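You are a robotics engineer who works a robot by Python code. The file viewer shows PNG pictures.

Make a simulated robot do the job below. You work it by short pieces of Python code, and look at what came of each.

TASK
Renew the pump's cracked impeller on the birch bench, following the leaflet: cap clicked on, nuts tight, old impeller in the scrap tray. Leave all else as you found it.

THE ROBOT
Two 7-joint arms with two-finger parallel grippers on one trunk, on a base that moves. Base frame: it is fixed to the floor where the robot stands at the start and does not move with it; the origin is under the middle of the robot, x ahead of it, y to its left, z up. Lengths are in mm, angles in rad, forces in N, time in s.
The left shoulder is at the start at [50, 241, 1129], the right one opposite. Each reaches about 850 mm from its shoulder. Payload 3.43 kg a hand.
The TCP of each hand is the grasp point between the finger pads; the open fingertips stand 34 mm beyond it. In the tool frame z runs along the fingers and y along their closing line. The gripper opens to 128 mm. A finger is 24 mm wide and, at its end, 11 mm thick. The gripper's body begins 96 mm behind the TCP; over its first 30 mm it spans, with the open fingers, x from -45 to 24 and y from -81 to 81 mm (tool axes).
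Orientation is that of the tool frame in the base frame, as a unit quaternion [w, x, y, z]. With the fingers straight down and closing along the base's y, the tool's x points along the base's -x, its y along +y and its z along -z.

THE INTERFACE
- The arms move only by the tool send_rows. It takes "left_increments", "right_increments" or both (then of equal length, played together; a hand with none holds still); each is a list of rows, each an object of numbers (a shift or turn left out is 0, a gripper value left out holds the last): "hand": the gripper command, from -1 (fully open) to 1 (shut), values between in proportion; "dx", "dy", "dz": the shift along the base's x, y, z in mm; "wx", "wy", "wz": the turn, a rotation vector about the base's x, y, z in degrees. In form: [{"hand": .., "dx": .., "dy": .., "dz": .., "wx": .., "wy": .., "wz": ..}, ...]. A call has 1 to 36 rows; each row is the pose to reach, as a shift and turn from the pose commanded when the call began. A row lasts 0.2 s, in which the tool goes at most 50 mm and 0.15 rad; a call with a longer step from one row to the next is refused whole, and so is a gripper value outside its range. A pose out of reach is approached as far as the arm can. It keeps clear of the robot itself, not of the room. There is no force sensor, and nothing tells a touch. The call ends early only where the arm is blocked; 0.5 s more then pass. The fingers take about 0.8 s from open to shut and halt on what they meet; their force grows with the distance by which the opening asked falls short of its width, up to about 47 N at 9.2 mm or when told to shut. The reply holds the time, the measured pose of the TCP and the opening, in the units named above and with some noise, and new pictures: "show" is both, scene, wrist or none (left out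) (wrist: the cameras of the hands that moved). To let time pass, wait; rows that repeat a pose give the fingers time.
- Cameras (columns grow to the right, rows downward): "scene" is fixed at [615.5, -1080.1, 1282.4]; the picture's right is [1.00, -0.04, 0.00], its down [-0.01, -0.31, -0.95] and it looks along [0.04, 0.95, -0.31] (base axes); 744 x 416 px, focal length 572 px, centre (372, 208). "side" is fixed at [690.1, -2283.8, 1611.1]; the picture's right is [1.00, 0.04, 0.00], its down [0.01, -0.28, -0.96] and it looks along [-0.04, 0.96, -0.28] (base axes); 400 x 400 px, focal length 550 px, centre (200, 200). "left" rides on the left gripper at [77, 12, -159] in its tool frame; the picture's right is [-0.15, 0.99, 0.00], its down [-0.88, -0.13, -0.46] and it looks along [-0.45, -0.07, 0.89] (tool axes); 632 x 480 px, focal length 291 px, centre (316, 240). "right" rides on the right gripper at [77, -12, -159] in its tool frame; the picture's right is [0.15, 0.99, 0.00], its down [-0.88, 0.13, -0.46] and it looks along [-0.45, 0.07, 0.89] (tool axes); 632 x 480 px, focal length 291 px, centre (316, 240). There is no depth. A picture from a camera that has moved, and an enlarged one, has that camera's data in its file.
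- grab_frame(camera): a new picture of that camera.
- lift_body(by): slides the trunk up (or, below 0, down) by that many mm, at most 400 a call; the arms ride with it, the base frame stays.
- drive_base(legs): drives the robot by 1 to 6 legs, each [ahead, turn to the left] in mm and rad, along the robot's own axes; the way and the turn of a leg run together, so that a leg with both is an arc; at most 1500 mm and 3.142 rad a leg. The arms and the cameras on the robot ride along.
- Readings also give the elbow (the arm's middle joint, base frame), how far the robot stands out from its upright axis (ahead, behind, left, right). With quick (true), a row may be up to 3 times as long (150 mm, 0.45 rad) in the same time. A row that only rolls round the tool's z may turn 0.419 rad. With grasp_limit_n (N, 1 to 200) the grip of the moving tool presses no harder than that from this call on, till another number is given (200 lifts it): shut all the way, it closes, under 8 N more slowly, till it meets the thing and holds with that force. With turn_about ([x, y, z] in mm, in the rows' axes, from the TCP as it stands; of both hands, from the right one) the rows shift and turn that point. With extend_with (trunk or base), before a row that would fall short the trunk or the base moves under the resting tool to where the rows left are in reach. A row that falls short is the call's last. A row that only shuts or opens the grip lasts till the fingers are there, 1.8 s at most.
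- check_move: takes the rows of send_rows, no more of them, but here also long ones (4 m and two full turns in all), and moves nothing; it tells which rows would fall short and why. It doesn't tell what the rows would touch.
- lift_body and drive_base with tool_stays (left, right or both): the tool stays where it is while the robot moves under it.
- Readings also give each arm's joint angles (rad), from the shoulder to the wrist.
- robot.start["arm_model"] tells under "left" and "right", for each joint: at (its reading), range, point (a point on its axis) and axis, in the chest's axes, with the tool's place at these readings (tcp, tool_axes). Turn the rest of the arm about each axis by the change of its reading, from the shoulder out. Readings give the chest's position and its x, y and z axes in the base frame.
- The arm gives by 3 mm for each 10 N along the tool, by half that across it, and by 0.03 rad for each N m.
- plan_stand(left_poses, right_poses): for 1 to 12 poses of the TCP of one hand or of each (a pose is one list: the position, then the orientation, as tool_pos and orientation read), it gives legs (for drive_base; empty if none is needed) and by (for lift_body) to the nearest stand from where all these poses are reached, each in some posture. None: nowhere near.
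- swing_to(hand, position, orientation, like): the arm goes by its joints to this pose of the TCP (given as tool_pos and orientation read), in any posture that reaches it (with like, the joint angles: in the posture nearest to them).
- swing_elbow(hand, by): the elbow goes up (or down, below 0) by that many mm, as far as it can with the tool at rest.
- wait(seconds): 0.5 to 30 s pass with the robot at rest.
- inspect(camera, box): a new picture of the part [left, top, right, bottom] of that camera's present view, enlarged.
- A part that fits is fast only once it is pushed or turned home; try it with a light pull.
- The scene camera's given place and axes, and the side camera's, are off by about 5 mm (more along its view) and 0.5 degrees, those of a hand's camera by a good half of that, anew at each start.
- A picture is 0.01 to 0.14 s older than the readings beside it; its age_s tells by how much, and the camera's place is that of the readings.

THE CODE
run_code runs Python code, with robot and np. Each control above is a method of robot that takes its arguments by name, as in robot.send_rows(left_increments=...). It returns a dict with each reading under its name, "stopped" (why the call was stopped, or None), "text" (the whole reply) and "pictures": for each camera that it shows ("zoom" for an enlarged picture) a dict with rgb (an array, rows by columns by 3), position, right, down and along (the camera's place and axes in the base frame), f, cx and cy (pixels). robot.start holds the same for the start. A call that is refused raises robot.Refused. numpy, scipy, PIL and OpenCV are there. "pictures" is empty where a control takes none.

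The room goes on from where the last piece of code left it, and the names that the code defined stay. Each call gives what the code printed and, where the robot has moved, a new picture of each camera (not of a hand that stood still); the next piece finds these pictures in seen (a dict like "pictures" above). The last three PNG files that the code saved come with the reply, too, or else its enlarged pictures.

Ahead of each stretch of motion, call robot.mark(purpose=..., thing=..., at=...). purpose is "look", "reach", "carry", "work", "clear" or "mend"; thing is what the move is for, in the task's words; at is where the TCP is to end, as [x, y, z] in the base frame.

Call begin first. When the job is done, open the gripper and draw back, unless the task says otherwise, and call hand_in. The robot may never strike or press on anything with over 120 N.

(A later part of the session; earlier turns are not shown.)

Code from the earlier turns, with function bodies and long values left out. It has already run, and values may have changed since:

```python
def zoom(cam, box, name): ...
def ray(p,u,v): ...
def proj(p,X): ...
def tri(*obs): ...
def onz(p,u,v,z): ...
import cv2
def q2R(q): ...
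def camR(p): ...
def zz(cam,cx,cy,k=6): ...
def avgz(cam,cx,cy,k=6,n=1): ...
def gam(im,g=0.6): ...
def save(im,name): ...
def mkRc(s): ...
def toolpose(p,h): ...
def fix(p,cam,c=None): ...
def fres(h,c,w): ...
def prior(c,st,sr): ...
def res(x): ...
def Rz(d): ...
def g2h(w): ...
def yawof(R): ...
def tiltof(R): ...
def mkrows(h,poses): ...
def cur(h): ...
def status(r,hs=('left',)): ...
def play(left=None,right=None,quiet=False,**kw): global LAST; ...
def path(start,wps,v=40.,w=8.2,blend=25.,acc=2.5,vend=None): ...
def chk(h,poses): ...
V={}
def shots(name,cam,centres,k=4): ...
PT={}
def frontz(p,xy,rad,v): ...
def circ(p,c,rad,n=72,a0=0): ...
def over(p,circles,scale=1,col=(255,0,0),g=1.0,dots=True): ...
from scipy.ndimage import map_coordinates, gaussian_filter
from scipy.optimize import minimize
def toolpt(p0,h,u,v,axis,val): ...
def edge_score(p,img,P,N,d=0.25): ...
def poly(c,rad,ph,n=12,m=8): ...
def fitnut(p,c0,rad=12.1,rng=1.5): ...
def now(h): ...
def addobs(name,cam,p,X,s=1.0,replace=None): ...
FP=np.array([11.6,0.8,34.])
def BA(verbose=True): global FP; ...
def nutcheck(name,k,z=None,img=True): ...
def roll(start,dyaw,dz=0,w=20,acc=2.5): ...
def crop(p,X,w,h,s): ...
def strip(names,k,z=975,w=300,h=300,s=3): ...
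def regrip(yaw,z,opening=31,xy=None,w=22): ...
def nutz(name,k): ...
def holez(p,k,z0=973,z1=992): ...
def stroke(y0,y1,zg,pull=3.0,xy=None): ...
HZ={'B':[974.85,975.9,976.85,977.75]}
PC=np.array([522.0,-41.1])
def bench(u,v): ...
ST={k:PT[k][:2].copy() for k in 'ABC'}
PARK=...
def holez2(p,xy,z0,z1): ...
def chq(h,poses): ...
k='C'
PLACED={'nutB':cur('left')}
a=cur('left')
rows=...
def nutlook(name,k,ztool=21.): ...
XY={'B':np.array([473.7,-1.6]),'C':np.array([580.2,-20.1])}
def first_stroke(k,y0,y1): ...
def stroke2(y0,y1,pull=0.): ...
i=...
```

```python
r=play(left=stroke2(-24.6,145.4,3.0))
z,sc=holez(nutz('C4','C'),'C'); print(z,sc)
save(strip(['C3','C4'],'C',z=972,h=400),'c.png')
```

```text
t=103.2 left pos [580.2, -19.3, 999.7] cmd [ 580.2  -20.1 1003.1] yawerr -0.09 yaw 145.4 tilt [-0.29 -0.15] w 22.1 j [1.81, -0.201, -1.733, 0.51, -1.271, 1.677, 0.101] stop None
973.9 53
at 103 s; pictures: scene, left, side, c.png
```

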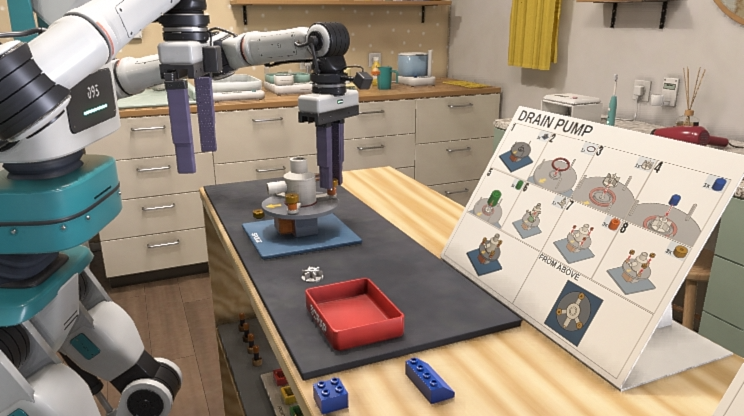

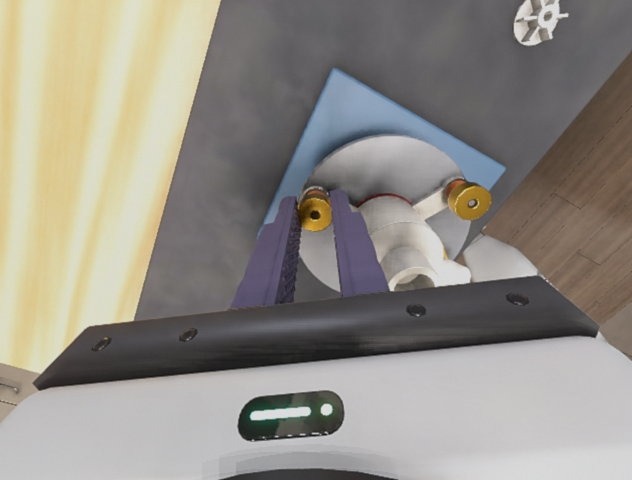

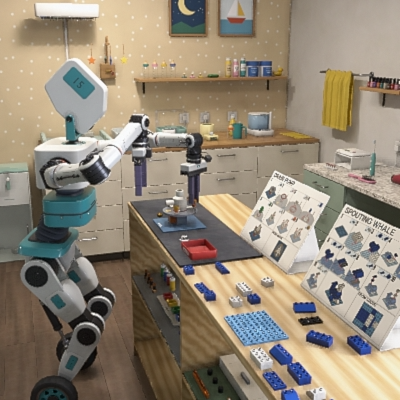

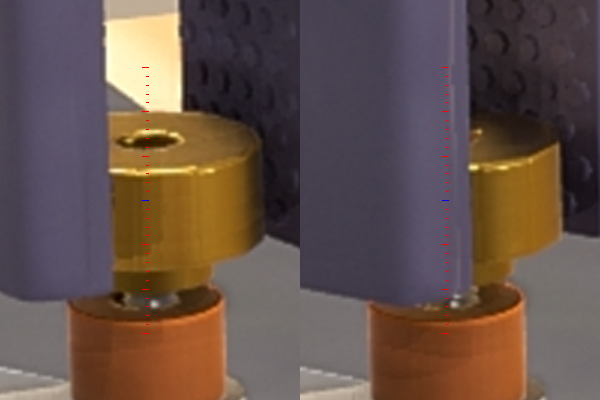

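```python
r=play(left=roll(cur('left'),150,0.42,w=22))
z,sc=holez(nutz('C5','C'),'C'); print(z,sc)
save(strip(['C3','C4','C5'],'C',z=972,h=400),'c.png')
```

```text
t=105.5 left pos [580.3, -19.9, 1002.7] cmd [ 580.2  -20.1 1003.5] yawerr -0.08 yaw 295.4 tilt [ 0.35 -0.09] w 22.1 j [1.84, -0.208, -1.82, 0.508, -1.182, 1.655, 2.712] stop None
982.9 49
at 105 s; pictures: scene, left, side, c.png
```

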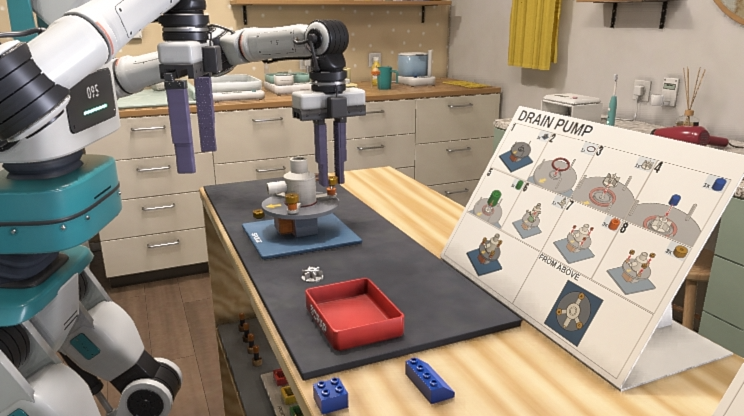

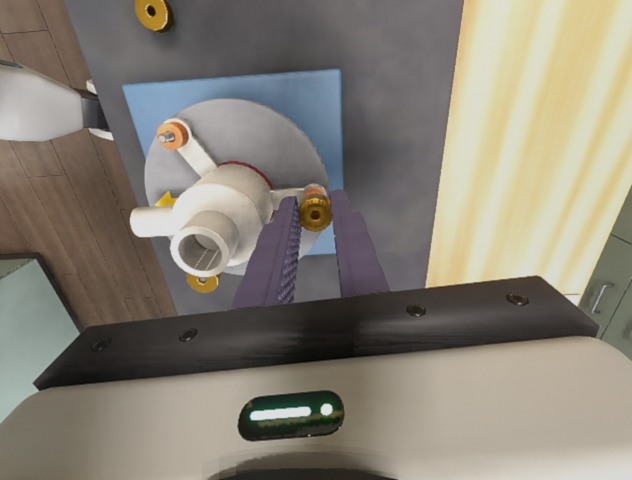

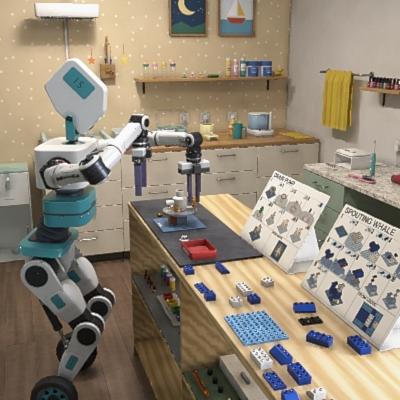

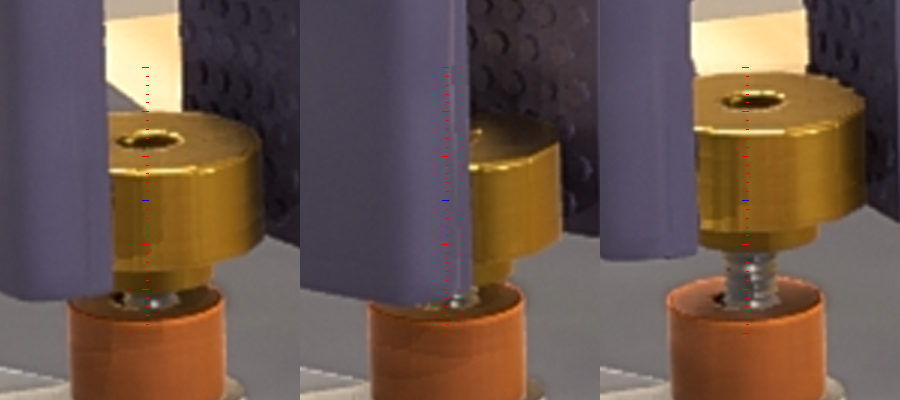

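```python
P=PARK['nutC']; a=cur('left')
rows=path(a,[[a[0],a[1],1028,283,0],[555,45,1022,225,0],[*P,975,165,0],[*P,922,126,0],[*P,908.6,125,0]],v=22,blend=[12,25,30,6],acc=3)
print(len(rows),chq('left',rows))
robot.mark(purpose='carry',thing='second nut',at=[*P,908.6])
r=play(left=rows)
t,Rt=now('left')
o=shots('pC','left',[[*P,887]],k=6)
save(gam(o[0]['rgb'],.8)[100:380,120:520],'a.png')
PLACED['nutC']=cur('left')
a=cur('left'); b=cur('right')
for y0,y1 in ((-54.6,275.4),(-24.6,305.4),(-45,285)):
    L=[[a[0],a[1],1000,100,30],[540,20,1080,40,30],[*ST['A'],1070,y0+20,30],[*ST['A'],996,y0,30]]+[[*ST['A'],996,y,30] for y in np.linspace(y0,y1,14)[1:]]+[[*ST['A'],996,y,30] for y in np.linspace(y1,y0,14)[1:]]
    Rr_=[[410,-320,1085,0,128]]*len(L)
    print(y0,y1,robot.check_move(left_increments=mkrows('left',L),right_increments=mkrows('right',Rr_))['text'][:200])
```

```text
25 every row is in reach
t=110.7 left pos [526.4, 105.0, 908.4] cmd [526.4 104.6 908.6] yawerr 0.13 yaw 125.0 tilt [0.05 0.1 ] w 22.1 j [1.719, 0.391, -1.747, 1.384, -1.417, 1.482, 0.017] stop None
left actual [525.54 105.32 910.33] err [-0.82  0.71  1.73] yawerr 0.13 tilt [0.07 0.22]
-54.6 275.4 left hand would fall short: row 3, 4, 30 (row 3: the arm would meet the robot's body; short by 18.0 mm and 0.192 rad; another posture of the arm reaches the last pose; with extend_with the robot looks
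-24.6 305.4 left hand would fall short: row 3, 4, 17 (row 3: the arm would meet the robot's body; short by 19.0 mm and 0.122 rad; another posture of the arm reaches the last pose; with extend_with the robot looks
-45 285 left hand would fall short: row 3, 4 (row 3: the arm would meet the robot's body; short by 19.0 mm and 0.175 rad; another posture of the arm reaches the last pose; with extend_with the robot looks for
at 111 s; pictures: scene, left, side, a.png
```

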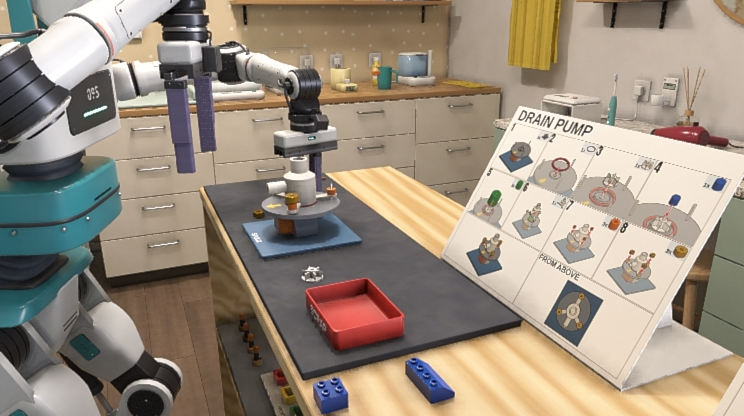

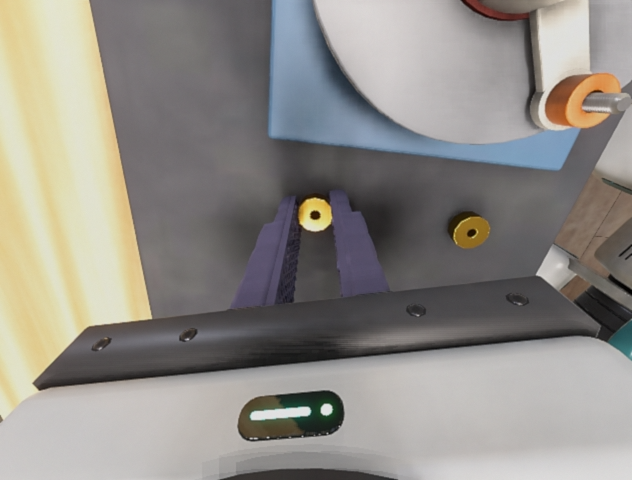

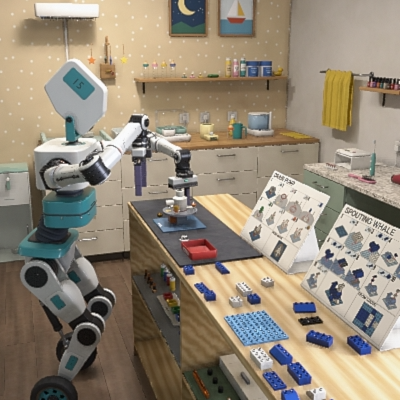

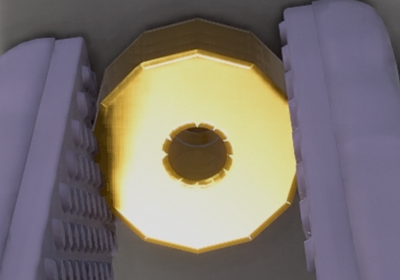

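```python
for y0,y1 in ((-294.6,35.4),(-264.6,65.4),(-280,50),(-284,55)):
    Rr_=[[420,-180,1090,y0*.3,100],[470,-140,1080,y0*.6,80],[*ST['A'],1060,y0*.9,60],[*ST['A'],996,y0,30]]+[[*ST['A'],996,y,30] for y in np.linspace(y0,y1,14)[1:]]+[[*ST['A'],996,y,30] for y in np.linspace(y1,y0,14)[1:]]
    print(y0,y1,chq('right',Rr_))
```

```text
-294.6 35.4 every row is in reach
-264.6 65.4 right hand would fall short: row 17, 18 (row 17: joint 7 at its end (1 is at the shoulder); short by 2.0 mm and 0.244 rad; another posture of the arm 
-280 50 every row is in reach
-284 55 right hand would fall short: row 17 (row 17: joint 7 at its end (1 is at the shoulder); short by 0.0 mm and 0.07 rad; another posture of the arm reach
at 111 s; pictures: scene, side
```

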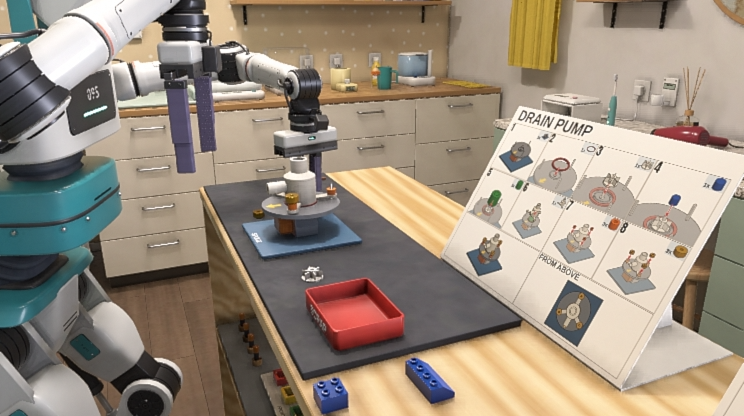

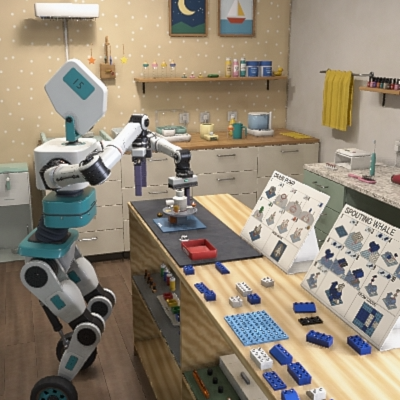

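```python
robot.mark(purpose='reach',thing='third nut',at=[*ST['A'],996])
a=cur('left'); a[4]=33
L=[a,a,a,a]+path(a,[[a[0],a[1],950,115,33],[515,125,1010,90,28]],v=22,blend=15)
Rr_=path(cur('right'),[[490,-125,1080,-185,40],[511.7,-103,1062,-235,35],[511.7,-103,1032,-270,35]],w=8.3,blend=[30,12],acc=2)
print(len(L),len(Rr_))
r=play(left=L,right=Rr_)
t,Rt=now('right')
o=shots('hA','right',[[*ST['A'],975]],k=6); p=fix(o[0],'right')
x=fitnut(p,[*ST['A'],974.9],rng=3); print(x, x[:2]-t[:2])
o2=shots('hA','scene',[[*ST['A'],990]],k=6)
save(np.hstack([over(p,[([x[0],x[1],974.9],x[3],12,x[2])],1,g=.8)[32:448],o2[0]['rgb'][:,140:600]]),'a.png')
```

```text
12 35
t=118.0 left pos [516.0, 124.8, 1009.7] cmd [ 515.  125. 1010.] yawerr -0.16 yaw 90.0 tilt [0.24 0.08] w 28.1 j [1.866, 0.447, -1.644, 1.398, -1.323, 1.669, -0.62] stop None
t=118.0 right pos [512.6, -101.0, 1030.8] cmd [ 511.7 -103.  1032. ] yawerr 0.00 yaw -270.0 tilt [-0.24  0.08] w 34.7 j [2.264, 0.243, -2.234, 1.337, -0.794, 1.372, 2.347] stop None
right actual [ 510.91 -102.26 1031.53] err [-0.79  0.74 -0.47] yawerr 0.14 tilt [-0.22  0.06]
[ 510.61 -102.79   24.54   12.11] [-0.3  -0.53]
at 118 s; pictures: scene, right, left, side, a.png
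```

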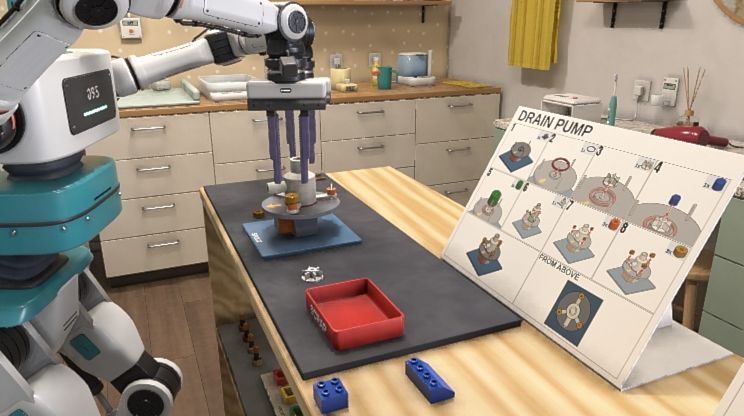

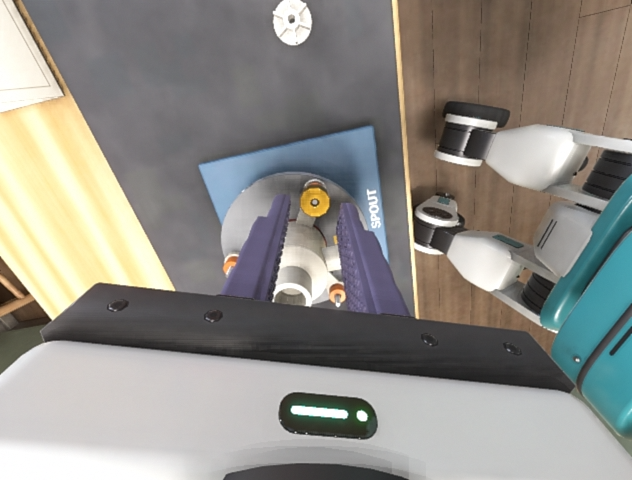

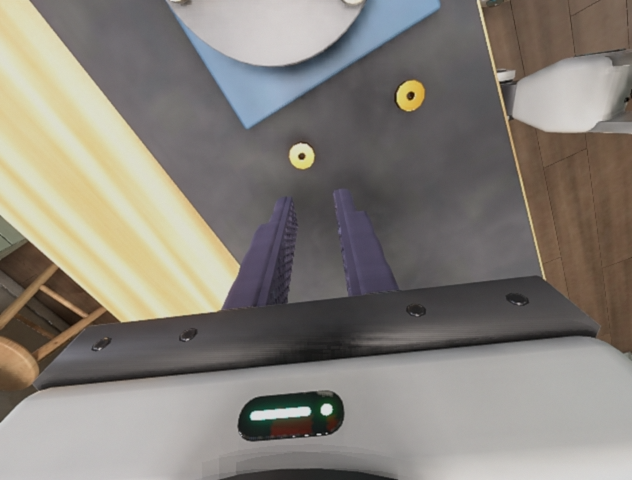

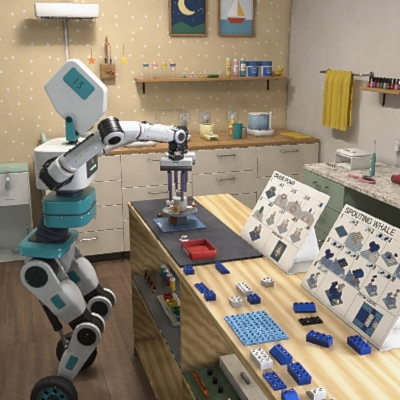

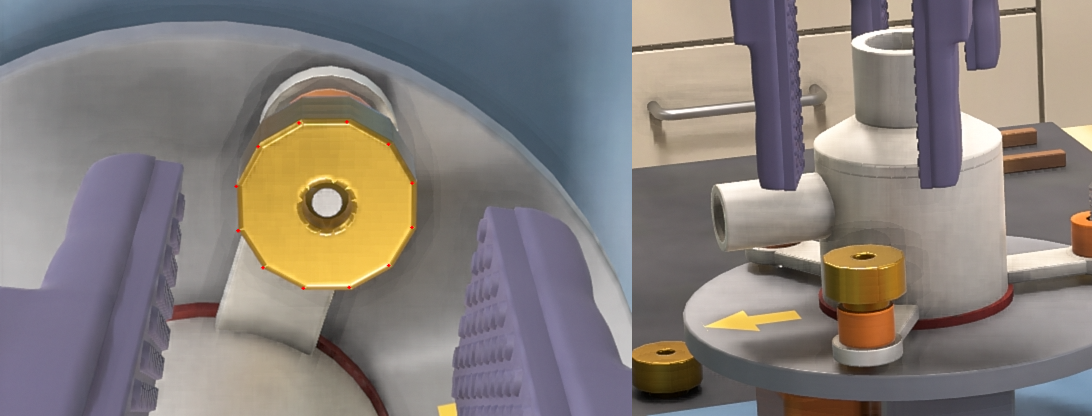

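```python
p=V['hA','right',0]
for sy,(u,v) in ((-1,(181,196)),(1,(487,240))):
    print(toolpt(p,'right',u,v,2,FP[2]),'expected',FP[0],sy*(34.7/2+FP[1]))
def nutlook(name,h,ztool=21.,rng=2.5):
    t,Rt=now(h); z=t[2]-ztool
    o=shots(name,h,[[t[0],t[1],z]],k=6); p=fix(o[0],h)
    x=fitnut(p,[t[0],t[1],z],rng=rng); d=np.r_[x[:2],z]-t
    print('nut',x,'offset world',d[:2],'in tool',Rt.T@d,'phase in tool %.1f'%((x[2]-yawof(Rt))%30))
    im=over(p,[([x[0],x[1],z],x[3],12,x[2])],1,g=.8)
    o=shots(name,'scene',[[t[0],t[1],z-5]],k=6)
    save(np.hstack([im[32:448,60:572],o[0]['rgb'][:,140:600]]),'a.png')
    return x,d
r=play(right=path(cur('right'),[[511.5,-103.2,996.5,-294.6,33]],v=14))
x,d=nutlook('gA','right')
```

```text
[ 11.77 -18.73  33.79] expected 11.741393955087027 -18.16389366675373
[11.61 18.16 33.79] expected 11.741393955087027 18.16389366675373
t=119.6 right pos [512.5, -102.2, 996.0] cmd [ 511.5 -103.2  996.5] yawerr -0.05 yaw -294.6 tilt [-0.25 -0.03] w 32.7 j [2.257, 0.213, -2.33, 1.386, -0.756, 1.253, 2.763] stop None
right actual [ 512.78 -103.23  995.27] err [ 1.28 -0.03 -1.23] yawerr -0.01 tilt [-0.18  0.03]
nut [ 511.75 -104.05   23.6    12.38] offset world [-1.03 -0.82] in tool [ 1.15  0.53 21.  ] phase in tool 18.2
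at 120 s; pictures: scene, right, side, a.png
```

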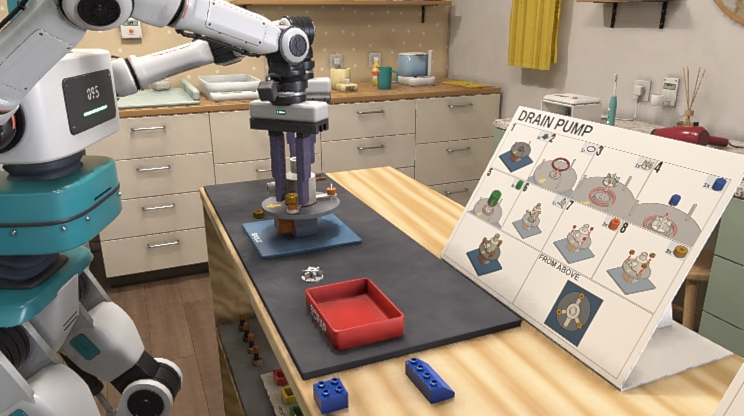

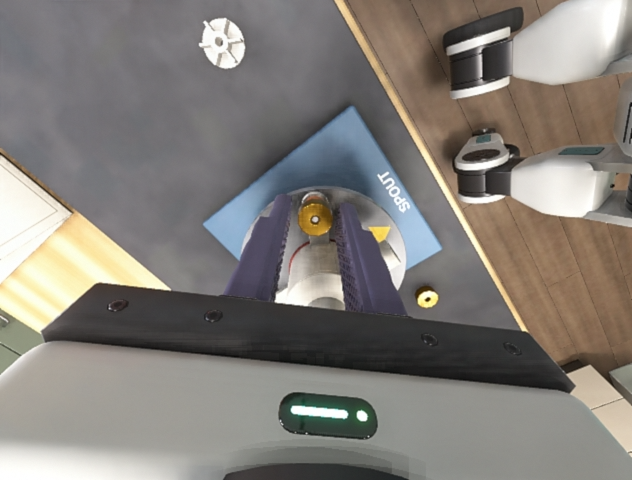

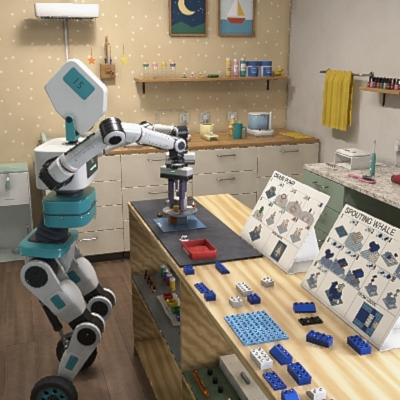

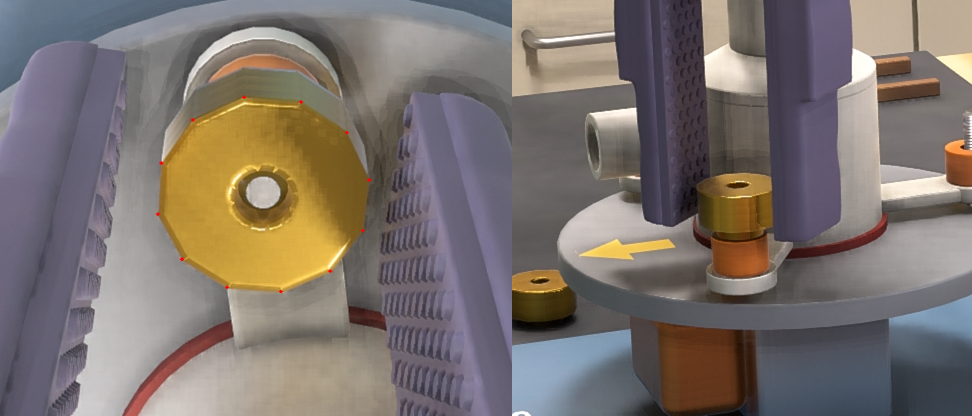

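```python
XY['A']=np.array([510.7,-103.8])
def regrip(h,yaw,z=None,opening=31,xy=None,w=22):
    a=cur(h); rows=[]
    if z is not None and abs(a[2]-z)>0.3: a[2]=z; rows.append(a.copy())
    a[4]=opening; rows.append(a.copy())
    e=a.copy(); e[3]=yaw
    if xy is not None: e[:2]=xy
    rows+=path(a,[e],w=w); g=e.copy(); g[4]=0; rows.append(g)
    return rows
def first_stroke(h,k,y1):
    a=cur(h); a[:2]=XY[k]; a[4]=0
    rows=[a]+[a+[0,0,0,d,0] for d in (3,9,18)]
    s=rows[-1]; e=s.copy(); e[3]=y1; e[2]+=0.9; n=10
    while True:
        n+=1; w=np.ones(n); w[0]=.65; w[-1]=.3; w[-2]=.75
        if (y1-s[3])/w.sum()<23: break
    return rows+[s+(e-s)*q for q in np.cumsum(w)/w.sum()]
def stroke2(h,y0,y1,pull=0.):
    rows=regrip(h,y0); e=rows[-1]
    return rows+path(e,[e+[0,0,pull+.22,80,0],e+[0,0,pull+(y1-y0)/360,y1-y0,0]],w=22)
robot.mark(purpose='work',thing='third nut',at=[*XY['A'],1004])
def platecheck():
    p=zz('scene',300,215,4); g=cv2.cvtColor(p['rgb'],cv2.COLOR_RGB2GRAY).astype(np.float32)[250:400,130:620]
    global PREF
    if PREF is None: PREF=g
    return np.round(cv2.phaseCorrelate(PREF,g)[0],2)
PREF=None; platecheck()
for i in range(5):
    r=play(right=first_stroke('right','A',35.4) if i==0 else stroke2('right',-294.6,35.4,3.0 if i==4 else 0))
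    if r['stopped']: break
    print(holez(nutz('A%d'%i,'A'),'A'),platecheck())
save(strip(['A%d'%j for j in range(i+1)],'A',z=972,h=400,w=260),'c.png')
```

```text
t=124.2 right pos [511.8, -102.3, 995.9] cmd [ 510.7 -103.8  997.4] yawerr 0.13 yaw 35.4 tilt [-0.33 -0.1 ] w 23.6 j [1.845, 0.396, -1.651, 1.389, -1.323, 1.644, -2.768] stop None
(np.float64(973.0), 16) [-0.01  0.03]
t=133.8 right pos [510.5, -104.1, 997.4] cmd [ 510.7 -103.8  998.3] yawerr 0.13 yaw 35.4 tilt [-0.11 -0.03] w 21.9 j [1.838, 0.4, -1.644, 1.398, -1.332, 1.646, -2.761] stop None
(np.float64(973.0), 12) [-0.01  0.06]
t=143.4 right pos [510.3, -102.2, 998.6] cmd [ 510.7 -103.8  999.2] yawerr 0.24 yaw 35.4 tilt [-0.04  0.11] w 23.4 j [1.826, 0.401, -1.621, 1.398, -1.347, 1.658, -2.761] stop None
(np.float64(973.0), 22) [-0.02  0.08]
t=153.0 right pos [511.3, -103.0, 999.8] cmd [ 510.7 -103.8 1000.1] yawerr 0.46 yaw 35.4 tilt [0.07 0.14] w 23.4 j [1.824, 0.403, -1.614, 1.398, -1.349, 1.663, -2.765] stop None
(np.float64(973.0), 21) [-0.07  0.12]
t=162.7 right pos [510.4, -103.4, 1002.7] cmd [ 510.7 -103.8 1004.1] yawerr 0.13 yaw 35.4 tilt [0.22 0.07] w 22.1 j [1.84, 0.4, -1.618, 1.395, -1.34, 1.669, -2.763] stop None
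(np.float64(976.55), 18) [-0.08  0.16]
at 163 s; pictures: scene, right, side, c.png
```

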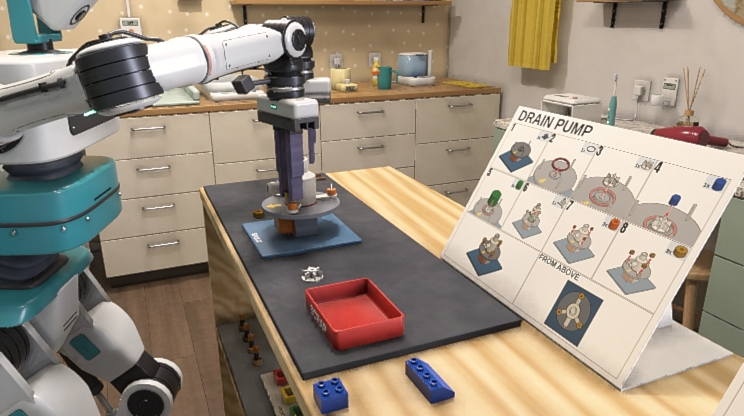

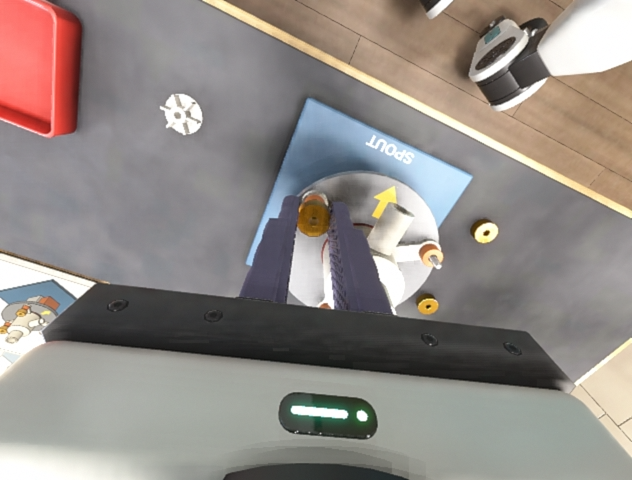

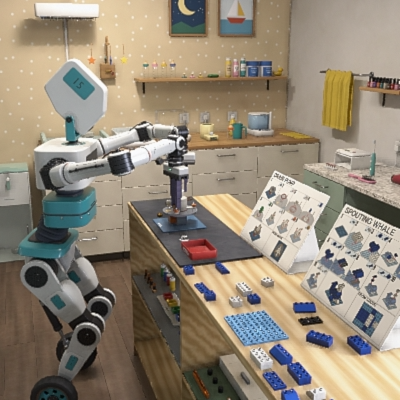

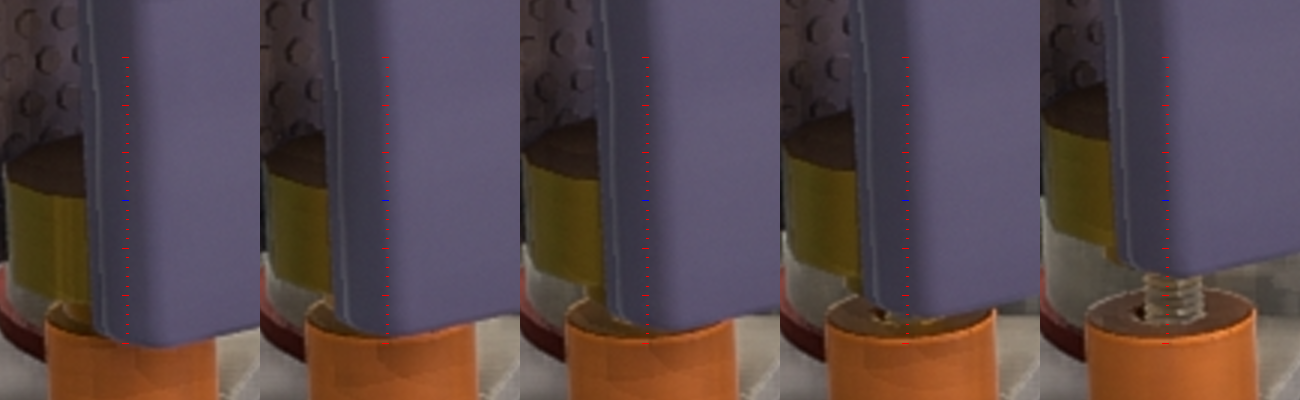

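```python
PARK['nutA']=bench(25,-135); PARK['spA']=bench(80,-135)
P=PARK['nutA']; a=cur('right')
rows=path(a,[[a[0],a[1],1028,28,0],[*(P+[-10,5]),1000,-15,0],[*P,923,-45,0],[*P,909.7,-45,0]],v=22,blend=[12,35,6],acc=3)
print(len(rows),chq('right',rows))
robot.mark(purpose='carry',thing='third nut',at=[*P,909.7])
r=play(right=rows)
t,Rt=now('right'); PLACED['nutA']=cur('right')
o=shots('pA','right',[[*P,887]],k=6); o2=shots('pA','scene',[[*P,885]],k=6)
print(holez2(o2[0],P,880,896))
save(np.hstack([gam(o[0]['rgb'],.8)[100:380,120:520],o2[0]['rgb'][68:348,200:540]]),'a.png')
```

```text
14 every row is in reach
t=165.7 right pos [594.5, -159.1, 910.0] cmd [ 592.6 -158.9  909.7] yawerr -0.03 yaw -45.0 tilt [ 0.11 -0.04] w 22.1 j [1.705, 0.346, -1.775, 1.03, -1.382, 1.501, -1.689] stop None
right actual [ 592.43 -158.32  910.93] err [-0.16  0.53  1.23] yawerr -0.13 tilt [ 0.06 -0.08]
(np.float64(886.55), 30)
at 166 s; pictures: scene, right, side, a.png
```

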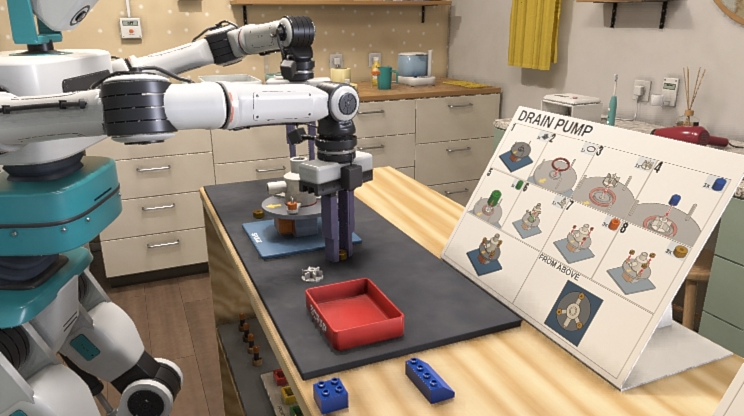

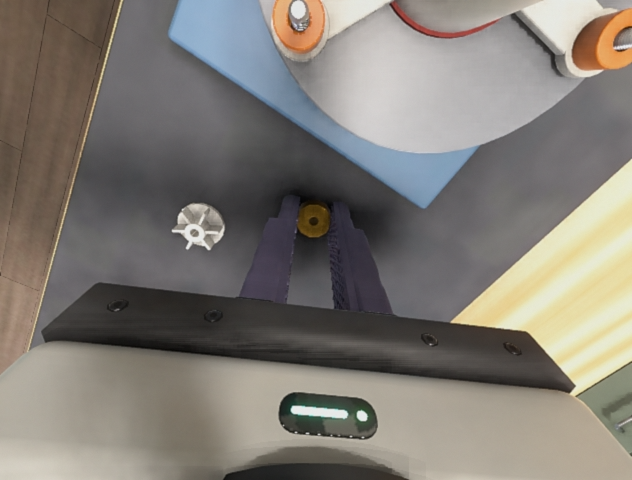

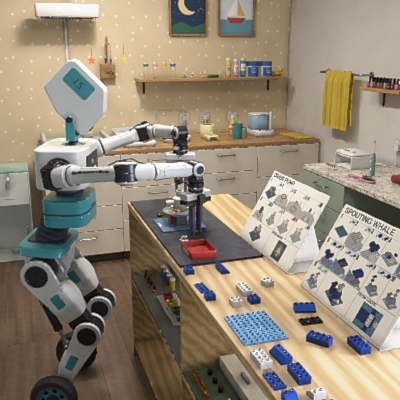

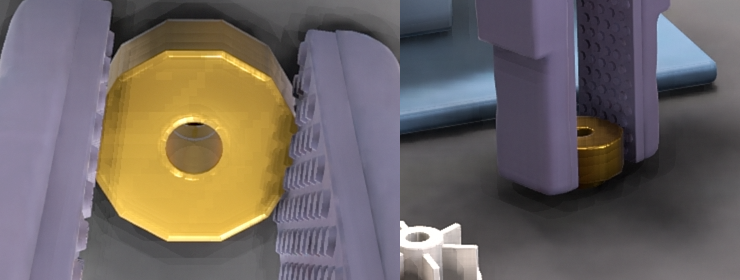

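```python
o=shots('pA2','right',[PT['imp'],[*ST['A'],965]],k=6)
def cring(c,rad,n=96,a0=0,a1=360):
    a=np.radians(np.linspace(a0,a1,n,endpoint=False)); N=np.stack([np.cos(a),np.sin(a),0*a],1); return np.array(c,float)+rad*N,N
def fitcirc(p,c0,rad,rng=2.0,free_r=True,arc=(0,360),d=0.25,sig=1.):
    img=gaussian_filter(p['rgb'].astype(float),(sig,sig,0)); best=[]
    f=lambda x:-edge_score(p,img,*cring([x[0],x[1],c0[2]],x[2] if free_r else rad,96,*arc),d=d).mean()
    for dx in np.arange(-rng,rng+.01,.25):
        for dy in np.arange(-rng,rng+.01,.25):
            x=[c0[0]+dx,c0[1]+dy,rad]; best.append((f(x),x))
    best.sort(key=lambda a:a[0]); out=[]
    for _,x in best[:3]:
        x=np.array(x,float); s=minimize(f,x,method='Nelder-Mead',options=dict(initial_simplex=np.vstack([x,x+np.diag([.15,.15,.1])]),xatol=.01,fatol=1e-4)); out.append((s.fun,s.x))
    out.sort(key=lambda a:a[0]); x=out[0][1]
    if not free_r: x[2]=rad
    return x
a=cur('right'); a[4]=33
robot.mark(purpose='reach',thing='spacer on the right stud',at=[*XY['A'],984.5])
rows=[a]+path(a,[[a[0],a[1],950,-48,33],[*(a[:2]+[-25,10]),1015,-65,27],[*XY['A'],1022,-88,27],[*XY['A'],984.8,-90,27]],v=22,blend=[15,25,12],acc=3)
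print(len(rows),chq('right',rows))
r=play(right=rows)
def splook(name,h,k,ztool=23.8):
    t,Rt=now(h); z=t[2]-ztool
    o=shots(name,h,[[t[0],t[1],z]],k=6); p=fix(o[0],h)
    x=fitcirc(p,[t[0],t[1],z],8.2,rng=2.5); d=np.r_[x[:2],z]-t
    print('spacer',x,'offset world',d[:2],'in tool',Rt.T@d)
    im=over(p,[([x[0],x[1],z],x[2],24)],1,g=.8)
    o=shots(name,'scene',[[t[0],t[1],z]],k=6)
    save(np.hstack([im[32:448,60:572],o[0]['rgb'][:,140:600]]),'a.png')
    return x,d
x,d=splook('sA','right','A')
```

```text
14 every row is in reach
t=169.4 right pos [510.7, -103.8, 984.5] cmd [ 510.7 -103.8  984.8] yawerr 0.16 yaw -90.0 tilt [-0.24  0.24] w 27.9 j [1.894, 0.394, -1.768, 1.41, -1.262, 1.552, -0.59] stop None
right actual [ 511.12 -102.38  983.63] err [ 0.42  1.42 -1.17] yawerr 0.17 tilt [-0.18  0.17]
spacer [ 511.07 -101.81    8.43] offset world [-0.05  0.57] in tool [ 0.5   0.03 23.8 ]
at 169 s; pictures: scene, right, side, a.png
```

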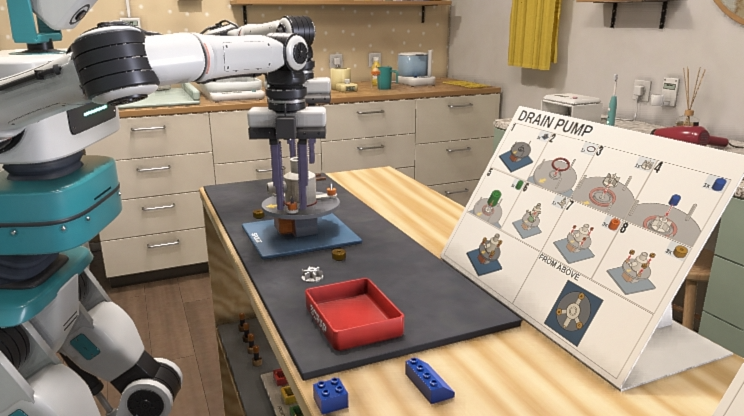

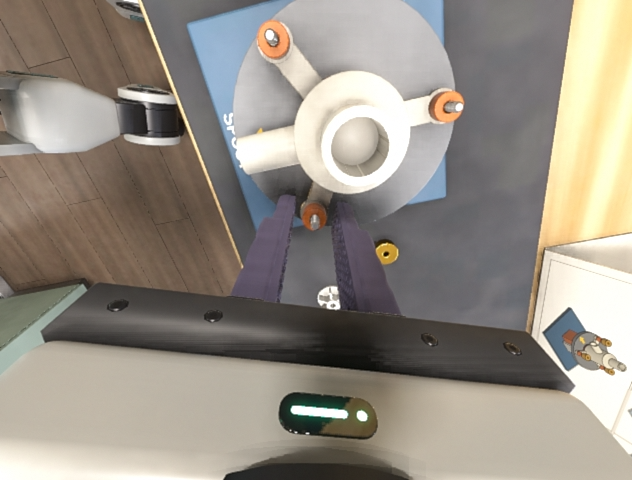

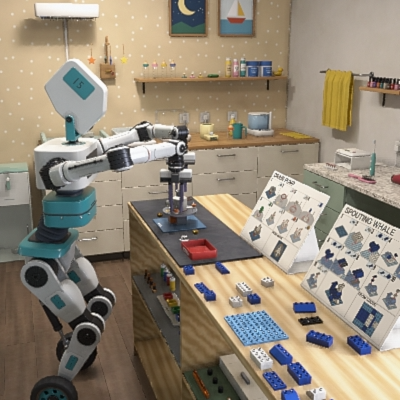

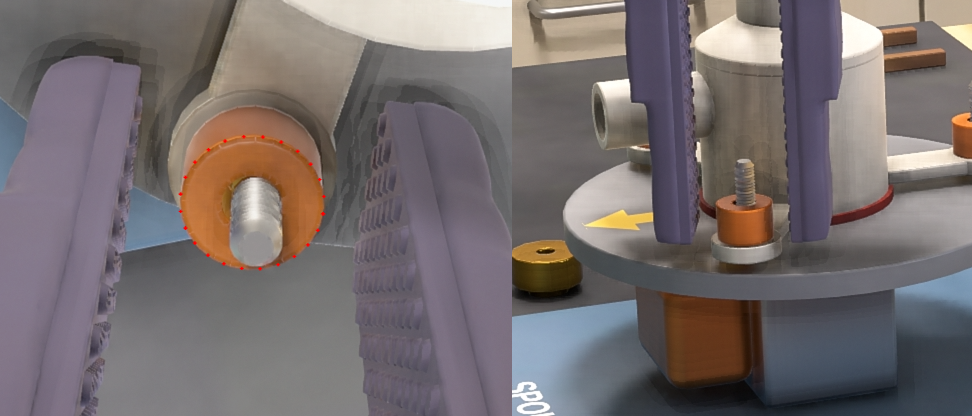

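```python
P=PARK['spA']; a=cur('right'); a[4]=0
rows=[a]+path(a,[[a[0],a[1],1030,-90,0],[*(P+[-25,5]),1015,-75,0],[*P,925,-65,0],[*P,910.2,-65,0]],v=22,blend=[12,35,6],acc=3)
print(len(rows),chq('right',rows))
robot.mark(purpose='carry',thing='spacer of the right stud',at=[*P,910.2])
r=play(right=rows,grasp_limit_n=20)
t,Rt=now('right'); PLACED['spA']=cur('right')
o=shots('psA','right',[[*P,887]],k=6); o2=shots('psA','scene',[[*P,885]],k=6)
save(np.hstack([gam(o[0]['rgb'],.8)[100:380,120:520],o2[0]['rgb'][68:348,200:540]]),'a.png')
for y in (0,45,90,135):
    print(y,chq('left',[[520,40,1080,y,50],[*PC,1090,y,50],[*PC,1040,y,50],[*PC,1115,y,50],[*PC,985,y,50]]))
```

```text
16 every row is in reach
t=174.1 right pos [644.2, -140.9, 910.2] cmd [ 644.1 -139.6  910.2] yawerr -0.09 yaw -65.0 tilt [ 0.19 -0.12] w 15.0 j [1.644, 0.051, -1.766, 0.457, -1.368, 1.552, -1.607] stop None
right actual [ 644.8  -139.48  910.02] err [ 0.67  0.16 -0.18] yawerr -0.26 tilt [-0.02 -0.21]
0 every row is in reach
45 every row is in reach
90 every row is in reach
135 every row is in reach
at 174 s; pictures: scene, right, side, a.png
```

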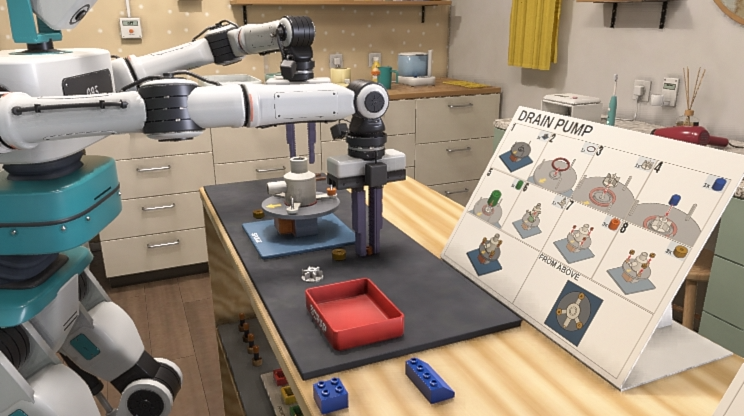

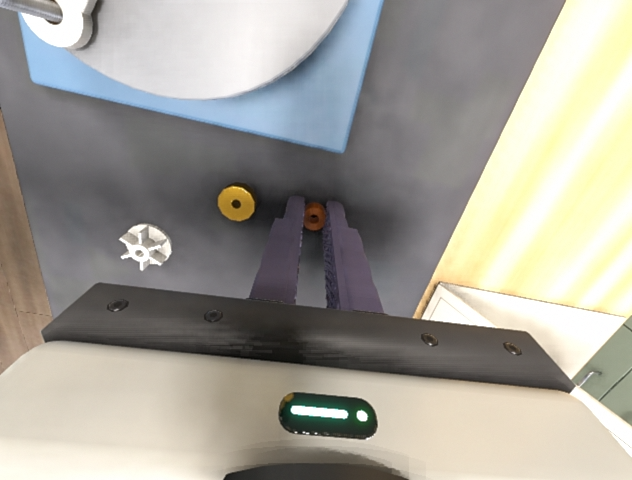

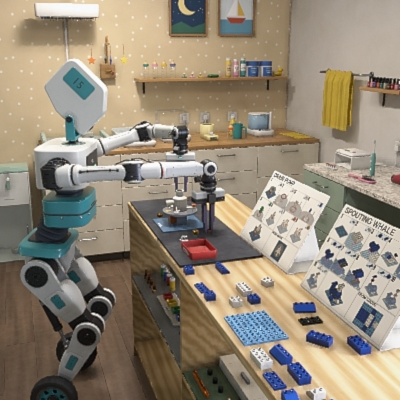

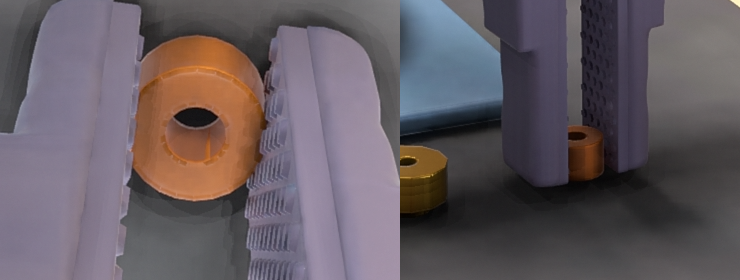

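```python
robot.mark(purpose='reach',thing='spacer on the near-left stud',at=[*XY['B'],984.5])
a=cur('right'); a[4]=28
Rr_=[a,a,a]+path(a,[[a[0],a[1],960,-67,28],[590,-200,1020,-78,40],[440,-265,1040,-90,45]],v=30,blend=[20,50],acc=3)
b=cur('left')
L=[b]*6+path(b,[[480,15,1028,90,27],[*XY['B'],1020,90,27],[*XY['B'],984.6,90,27]],v=22,blend=[20,12],acc=3)
print(len(L),len(Rr_))
r=play(left=L,right=Rr_)
x,d=splook('sB','left','B')
```

```text
17 17
t=178.4 left pos [473.6, -0.2, 983.8] cmd [473.7  -1.6 984.6] yawerr -0.16 yaw 90.0 tilt [0.24 0.08] w 28.1 j [1.84, 0.166, -1.649, 1.382, -1.309, 1.588, -0.365] stop None
t=178.4 right pos [440.8, -263.7, 1040.4] cmd [ 440. -265. 1040.] yawerr -0.16 yaw -90.0 tilt [ 0.32 -0.16] w 44.0 j [2.082, 0.911, -1.768, 1.772, -1.229, 1.716, -0.714] stop None
left actual [474.92  -0.46 985.09] err [1.22 1.14 0.49] yawerr -0.27 tilt [0.2  0.18]
spacer [475.47  -2.08   8.42] offset world [ 0.55 -1.62] in tool [ 1.7  -0.47 23.8 ]
at 178 s; pictures: scene, right, left, side, a.png
```

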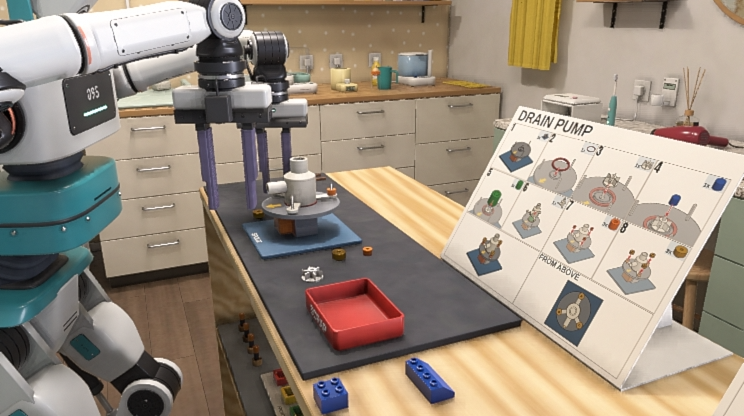

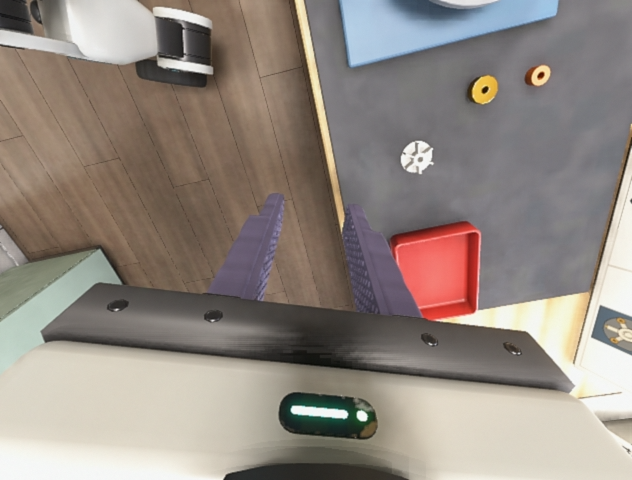

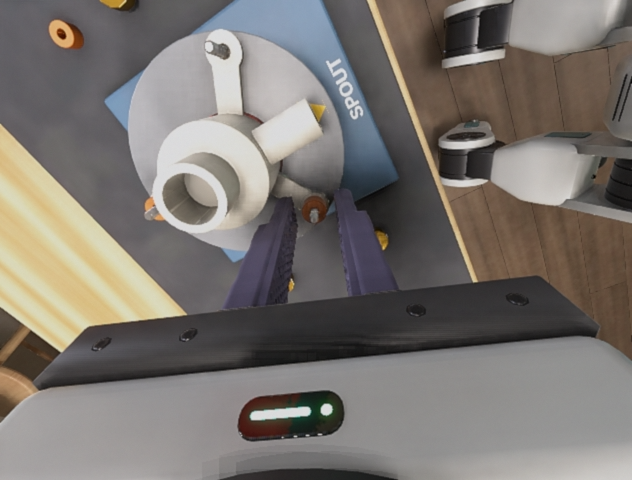

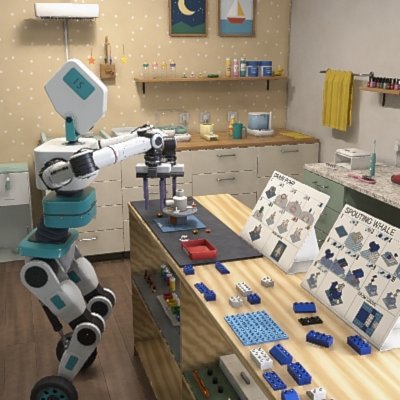

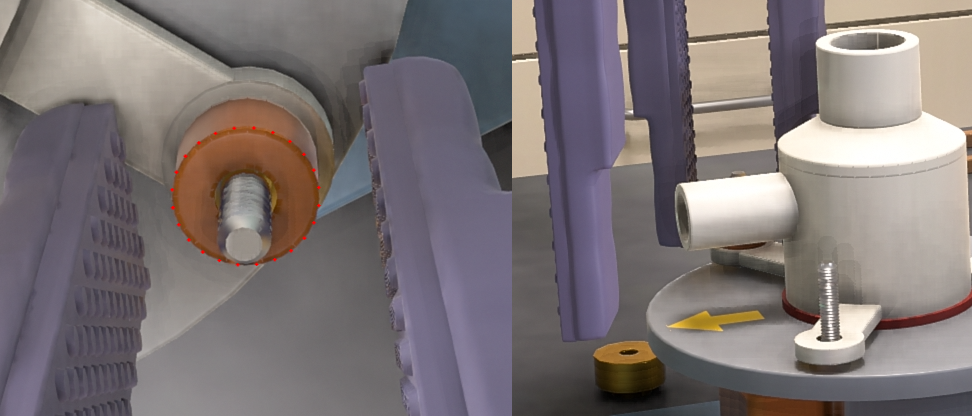

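```python
P=PARK['spB']; a=cur('left'); a[4]=0
rows=[a]+path(a,[[a[0],a[1],1030,90,0],[*(P+[10,-18]),1005,90,0],[*P,925,90,0],[*P,910.0,90,0]],v=24,blend=[12,35,6],acc=3)
robot.mark(purpose='carry',thing='spacer of the near-left stud',at=[*P,910])
r=play(left=rows,grasp_limit_n=20)
t,Rt=now('left'); PLACED['spB']=cur('left')
o=shots('psB','left',[[*P,887]],k=6)
save(gam(o[0]['rgb'],.8)[100:380,120:520],'b.png')
if 13<r['left_grip_width']<17.5 and not r['stopped']:
    a=cur('left'); a[4]=27
    robot.mark(purpose='reach',thing='spacer on the far stud',at=[*XY['C'],984.6])
    rows=[a]+path(a,[[a[0],a[1],950,90,27],[480,85,1015,80,27],[560,35,1030,65,27],[*XY['C'],1024,60,27],[*XY['C'],984.6,60,27]],v=26,blend=[15,30,30,12],acc=3)
    r=play(left=rows)
    x,d=splook('sC','left','C')
```

```text
t=182.6 left pos [406.3, 113.0, 909.5] cmd [405.8 113.  910. ] yawerr -0.16 yaw 90.0 tilt [0. 0.] w 15.1 j [1.747, 0.592, -1.724, 1.937, -1.454, 1.47, -0.246] stop None
left actual [405.2  112.89 911.1 ] err [-0.63 -0.13  1.1 ] yawerr -0.15 tilt [-0.04  0.01]
t=186.9 left pos [579.4, -19.8, 983.8] cmd [580.2 -20.1 984.6] yawerr 0.26 yaw 60.0 tilt [0. 0.] w 27.3 j [1.756, -0.175, -1.63, 0.565, -1.395, 1.676, -1.347] stop None
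left actual [579.87 -20.29 984.52] err [-0.33 -0.19 -0.08] yawerr 0.37 tilt [0.02 0.  ]
spacer [579.54 -21.19   8.42] offset world [-0.34 -0.9 ] in tool [ 0.95 -0.14 23.8 ]
at 187 s; pictures: scene, left, side, b.png, a.png
```

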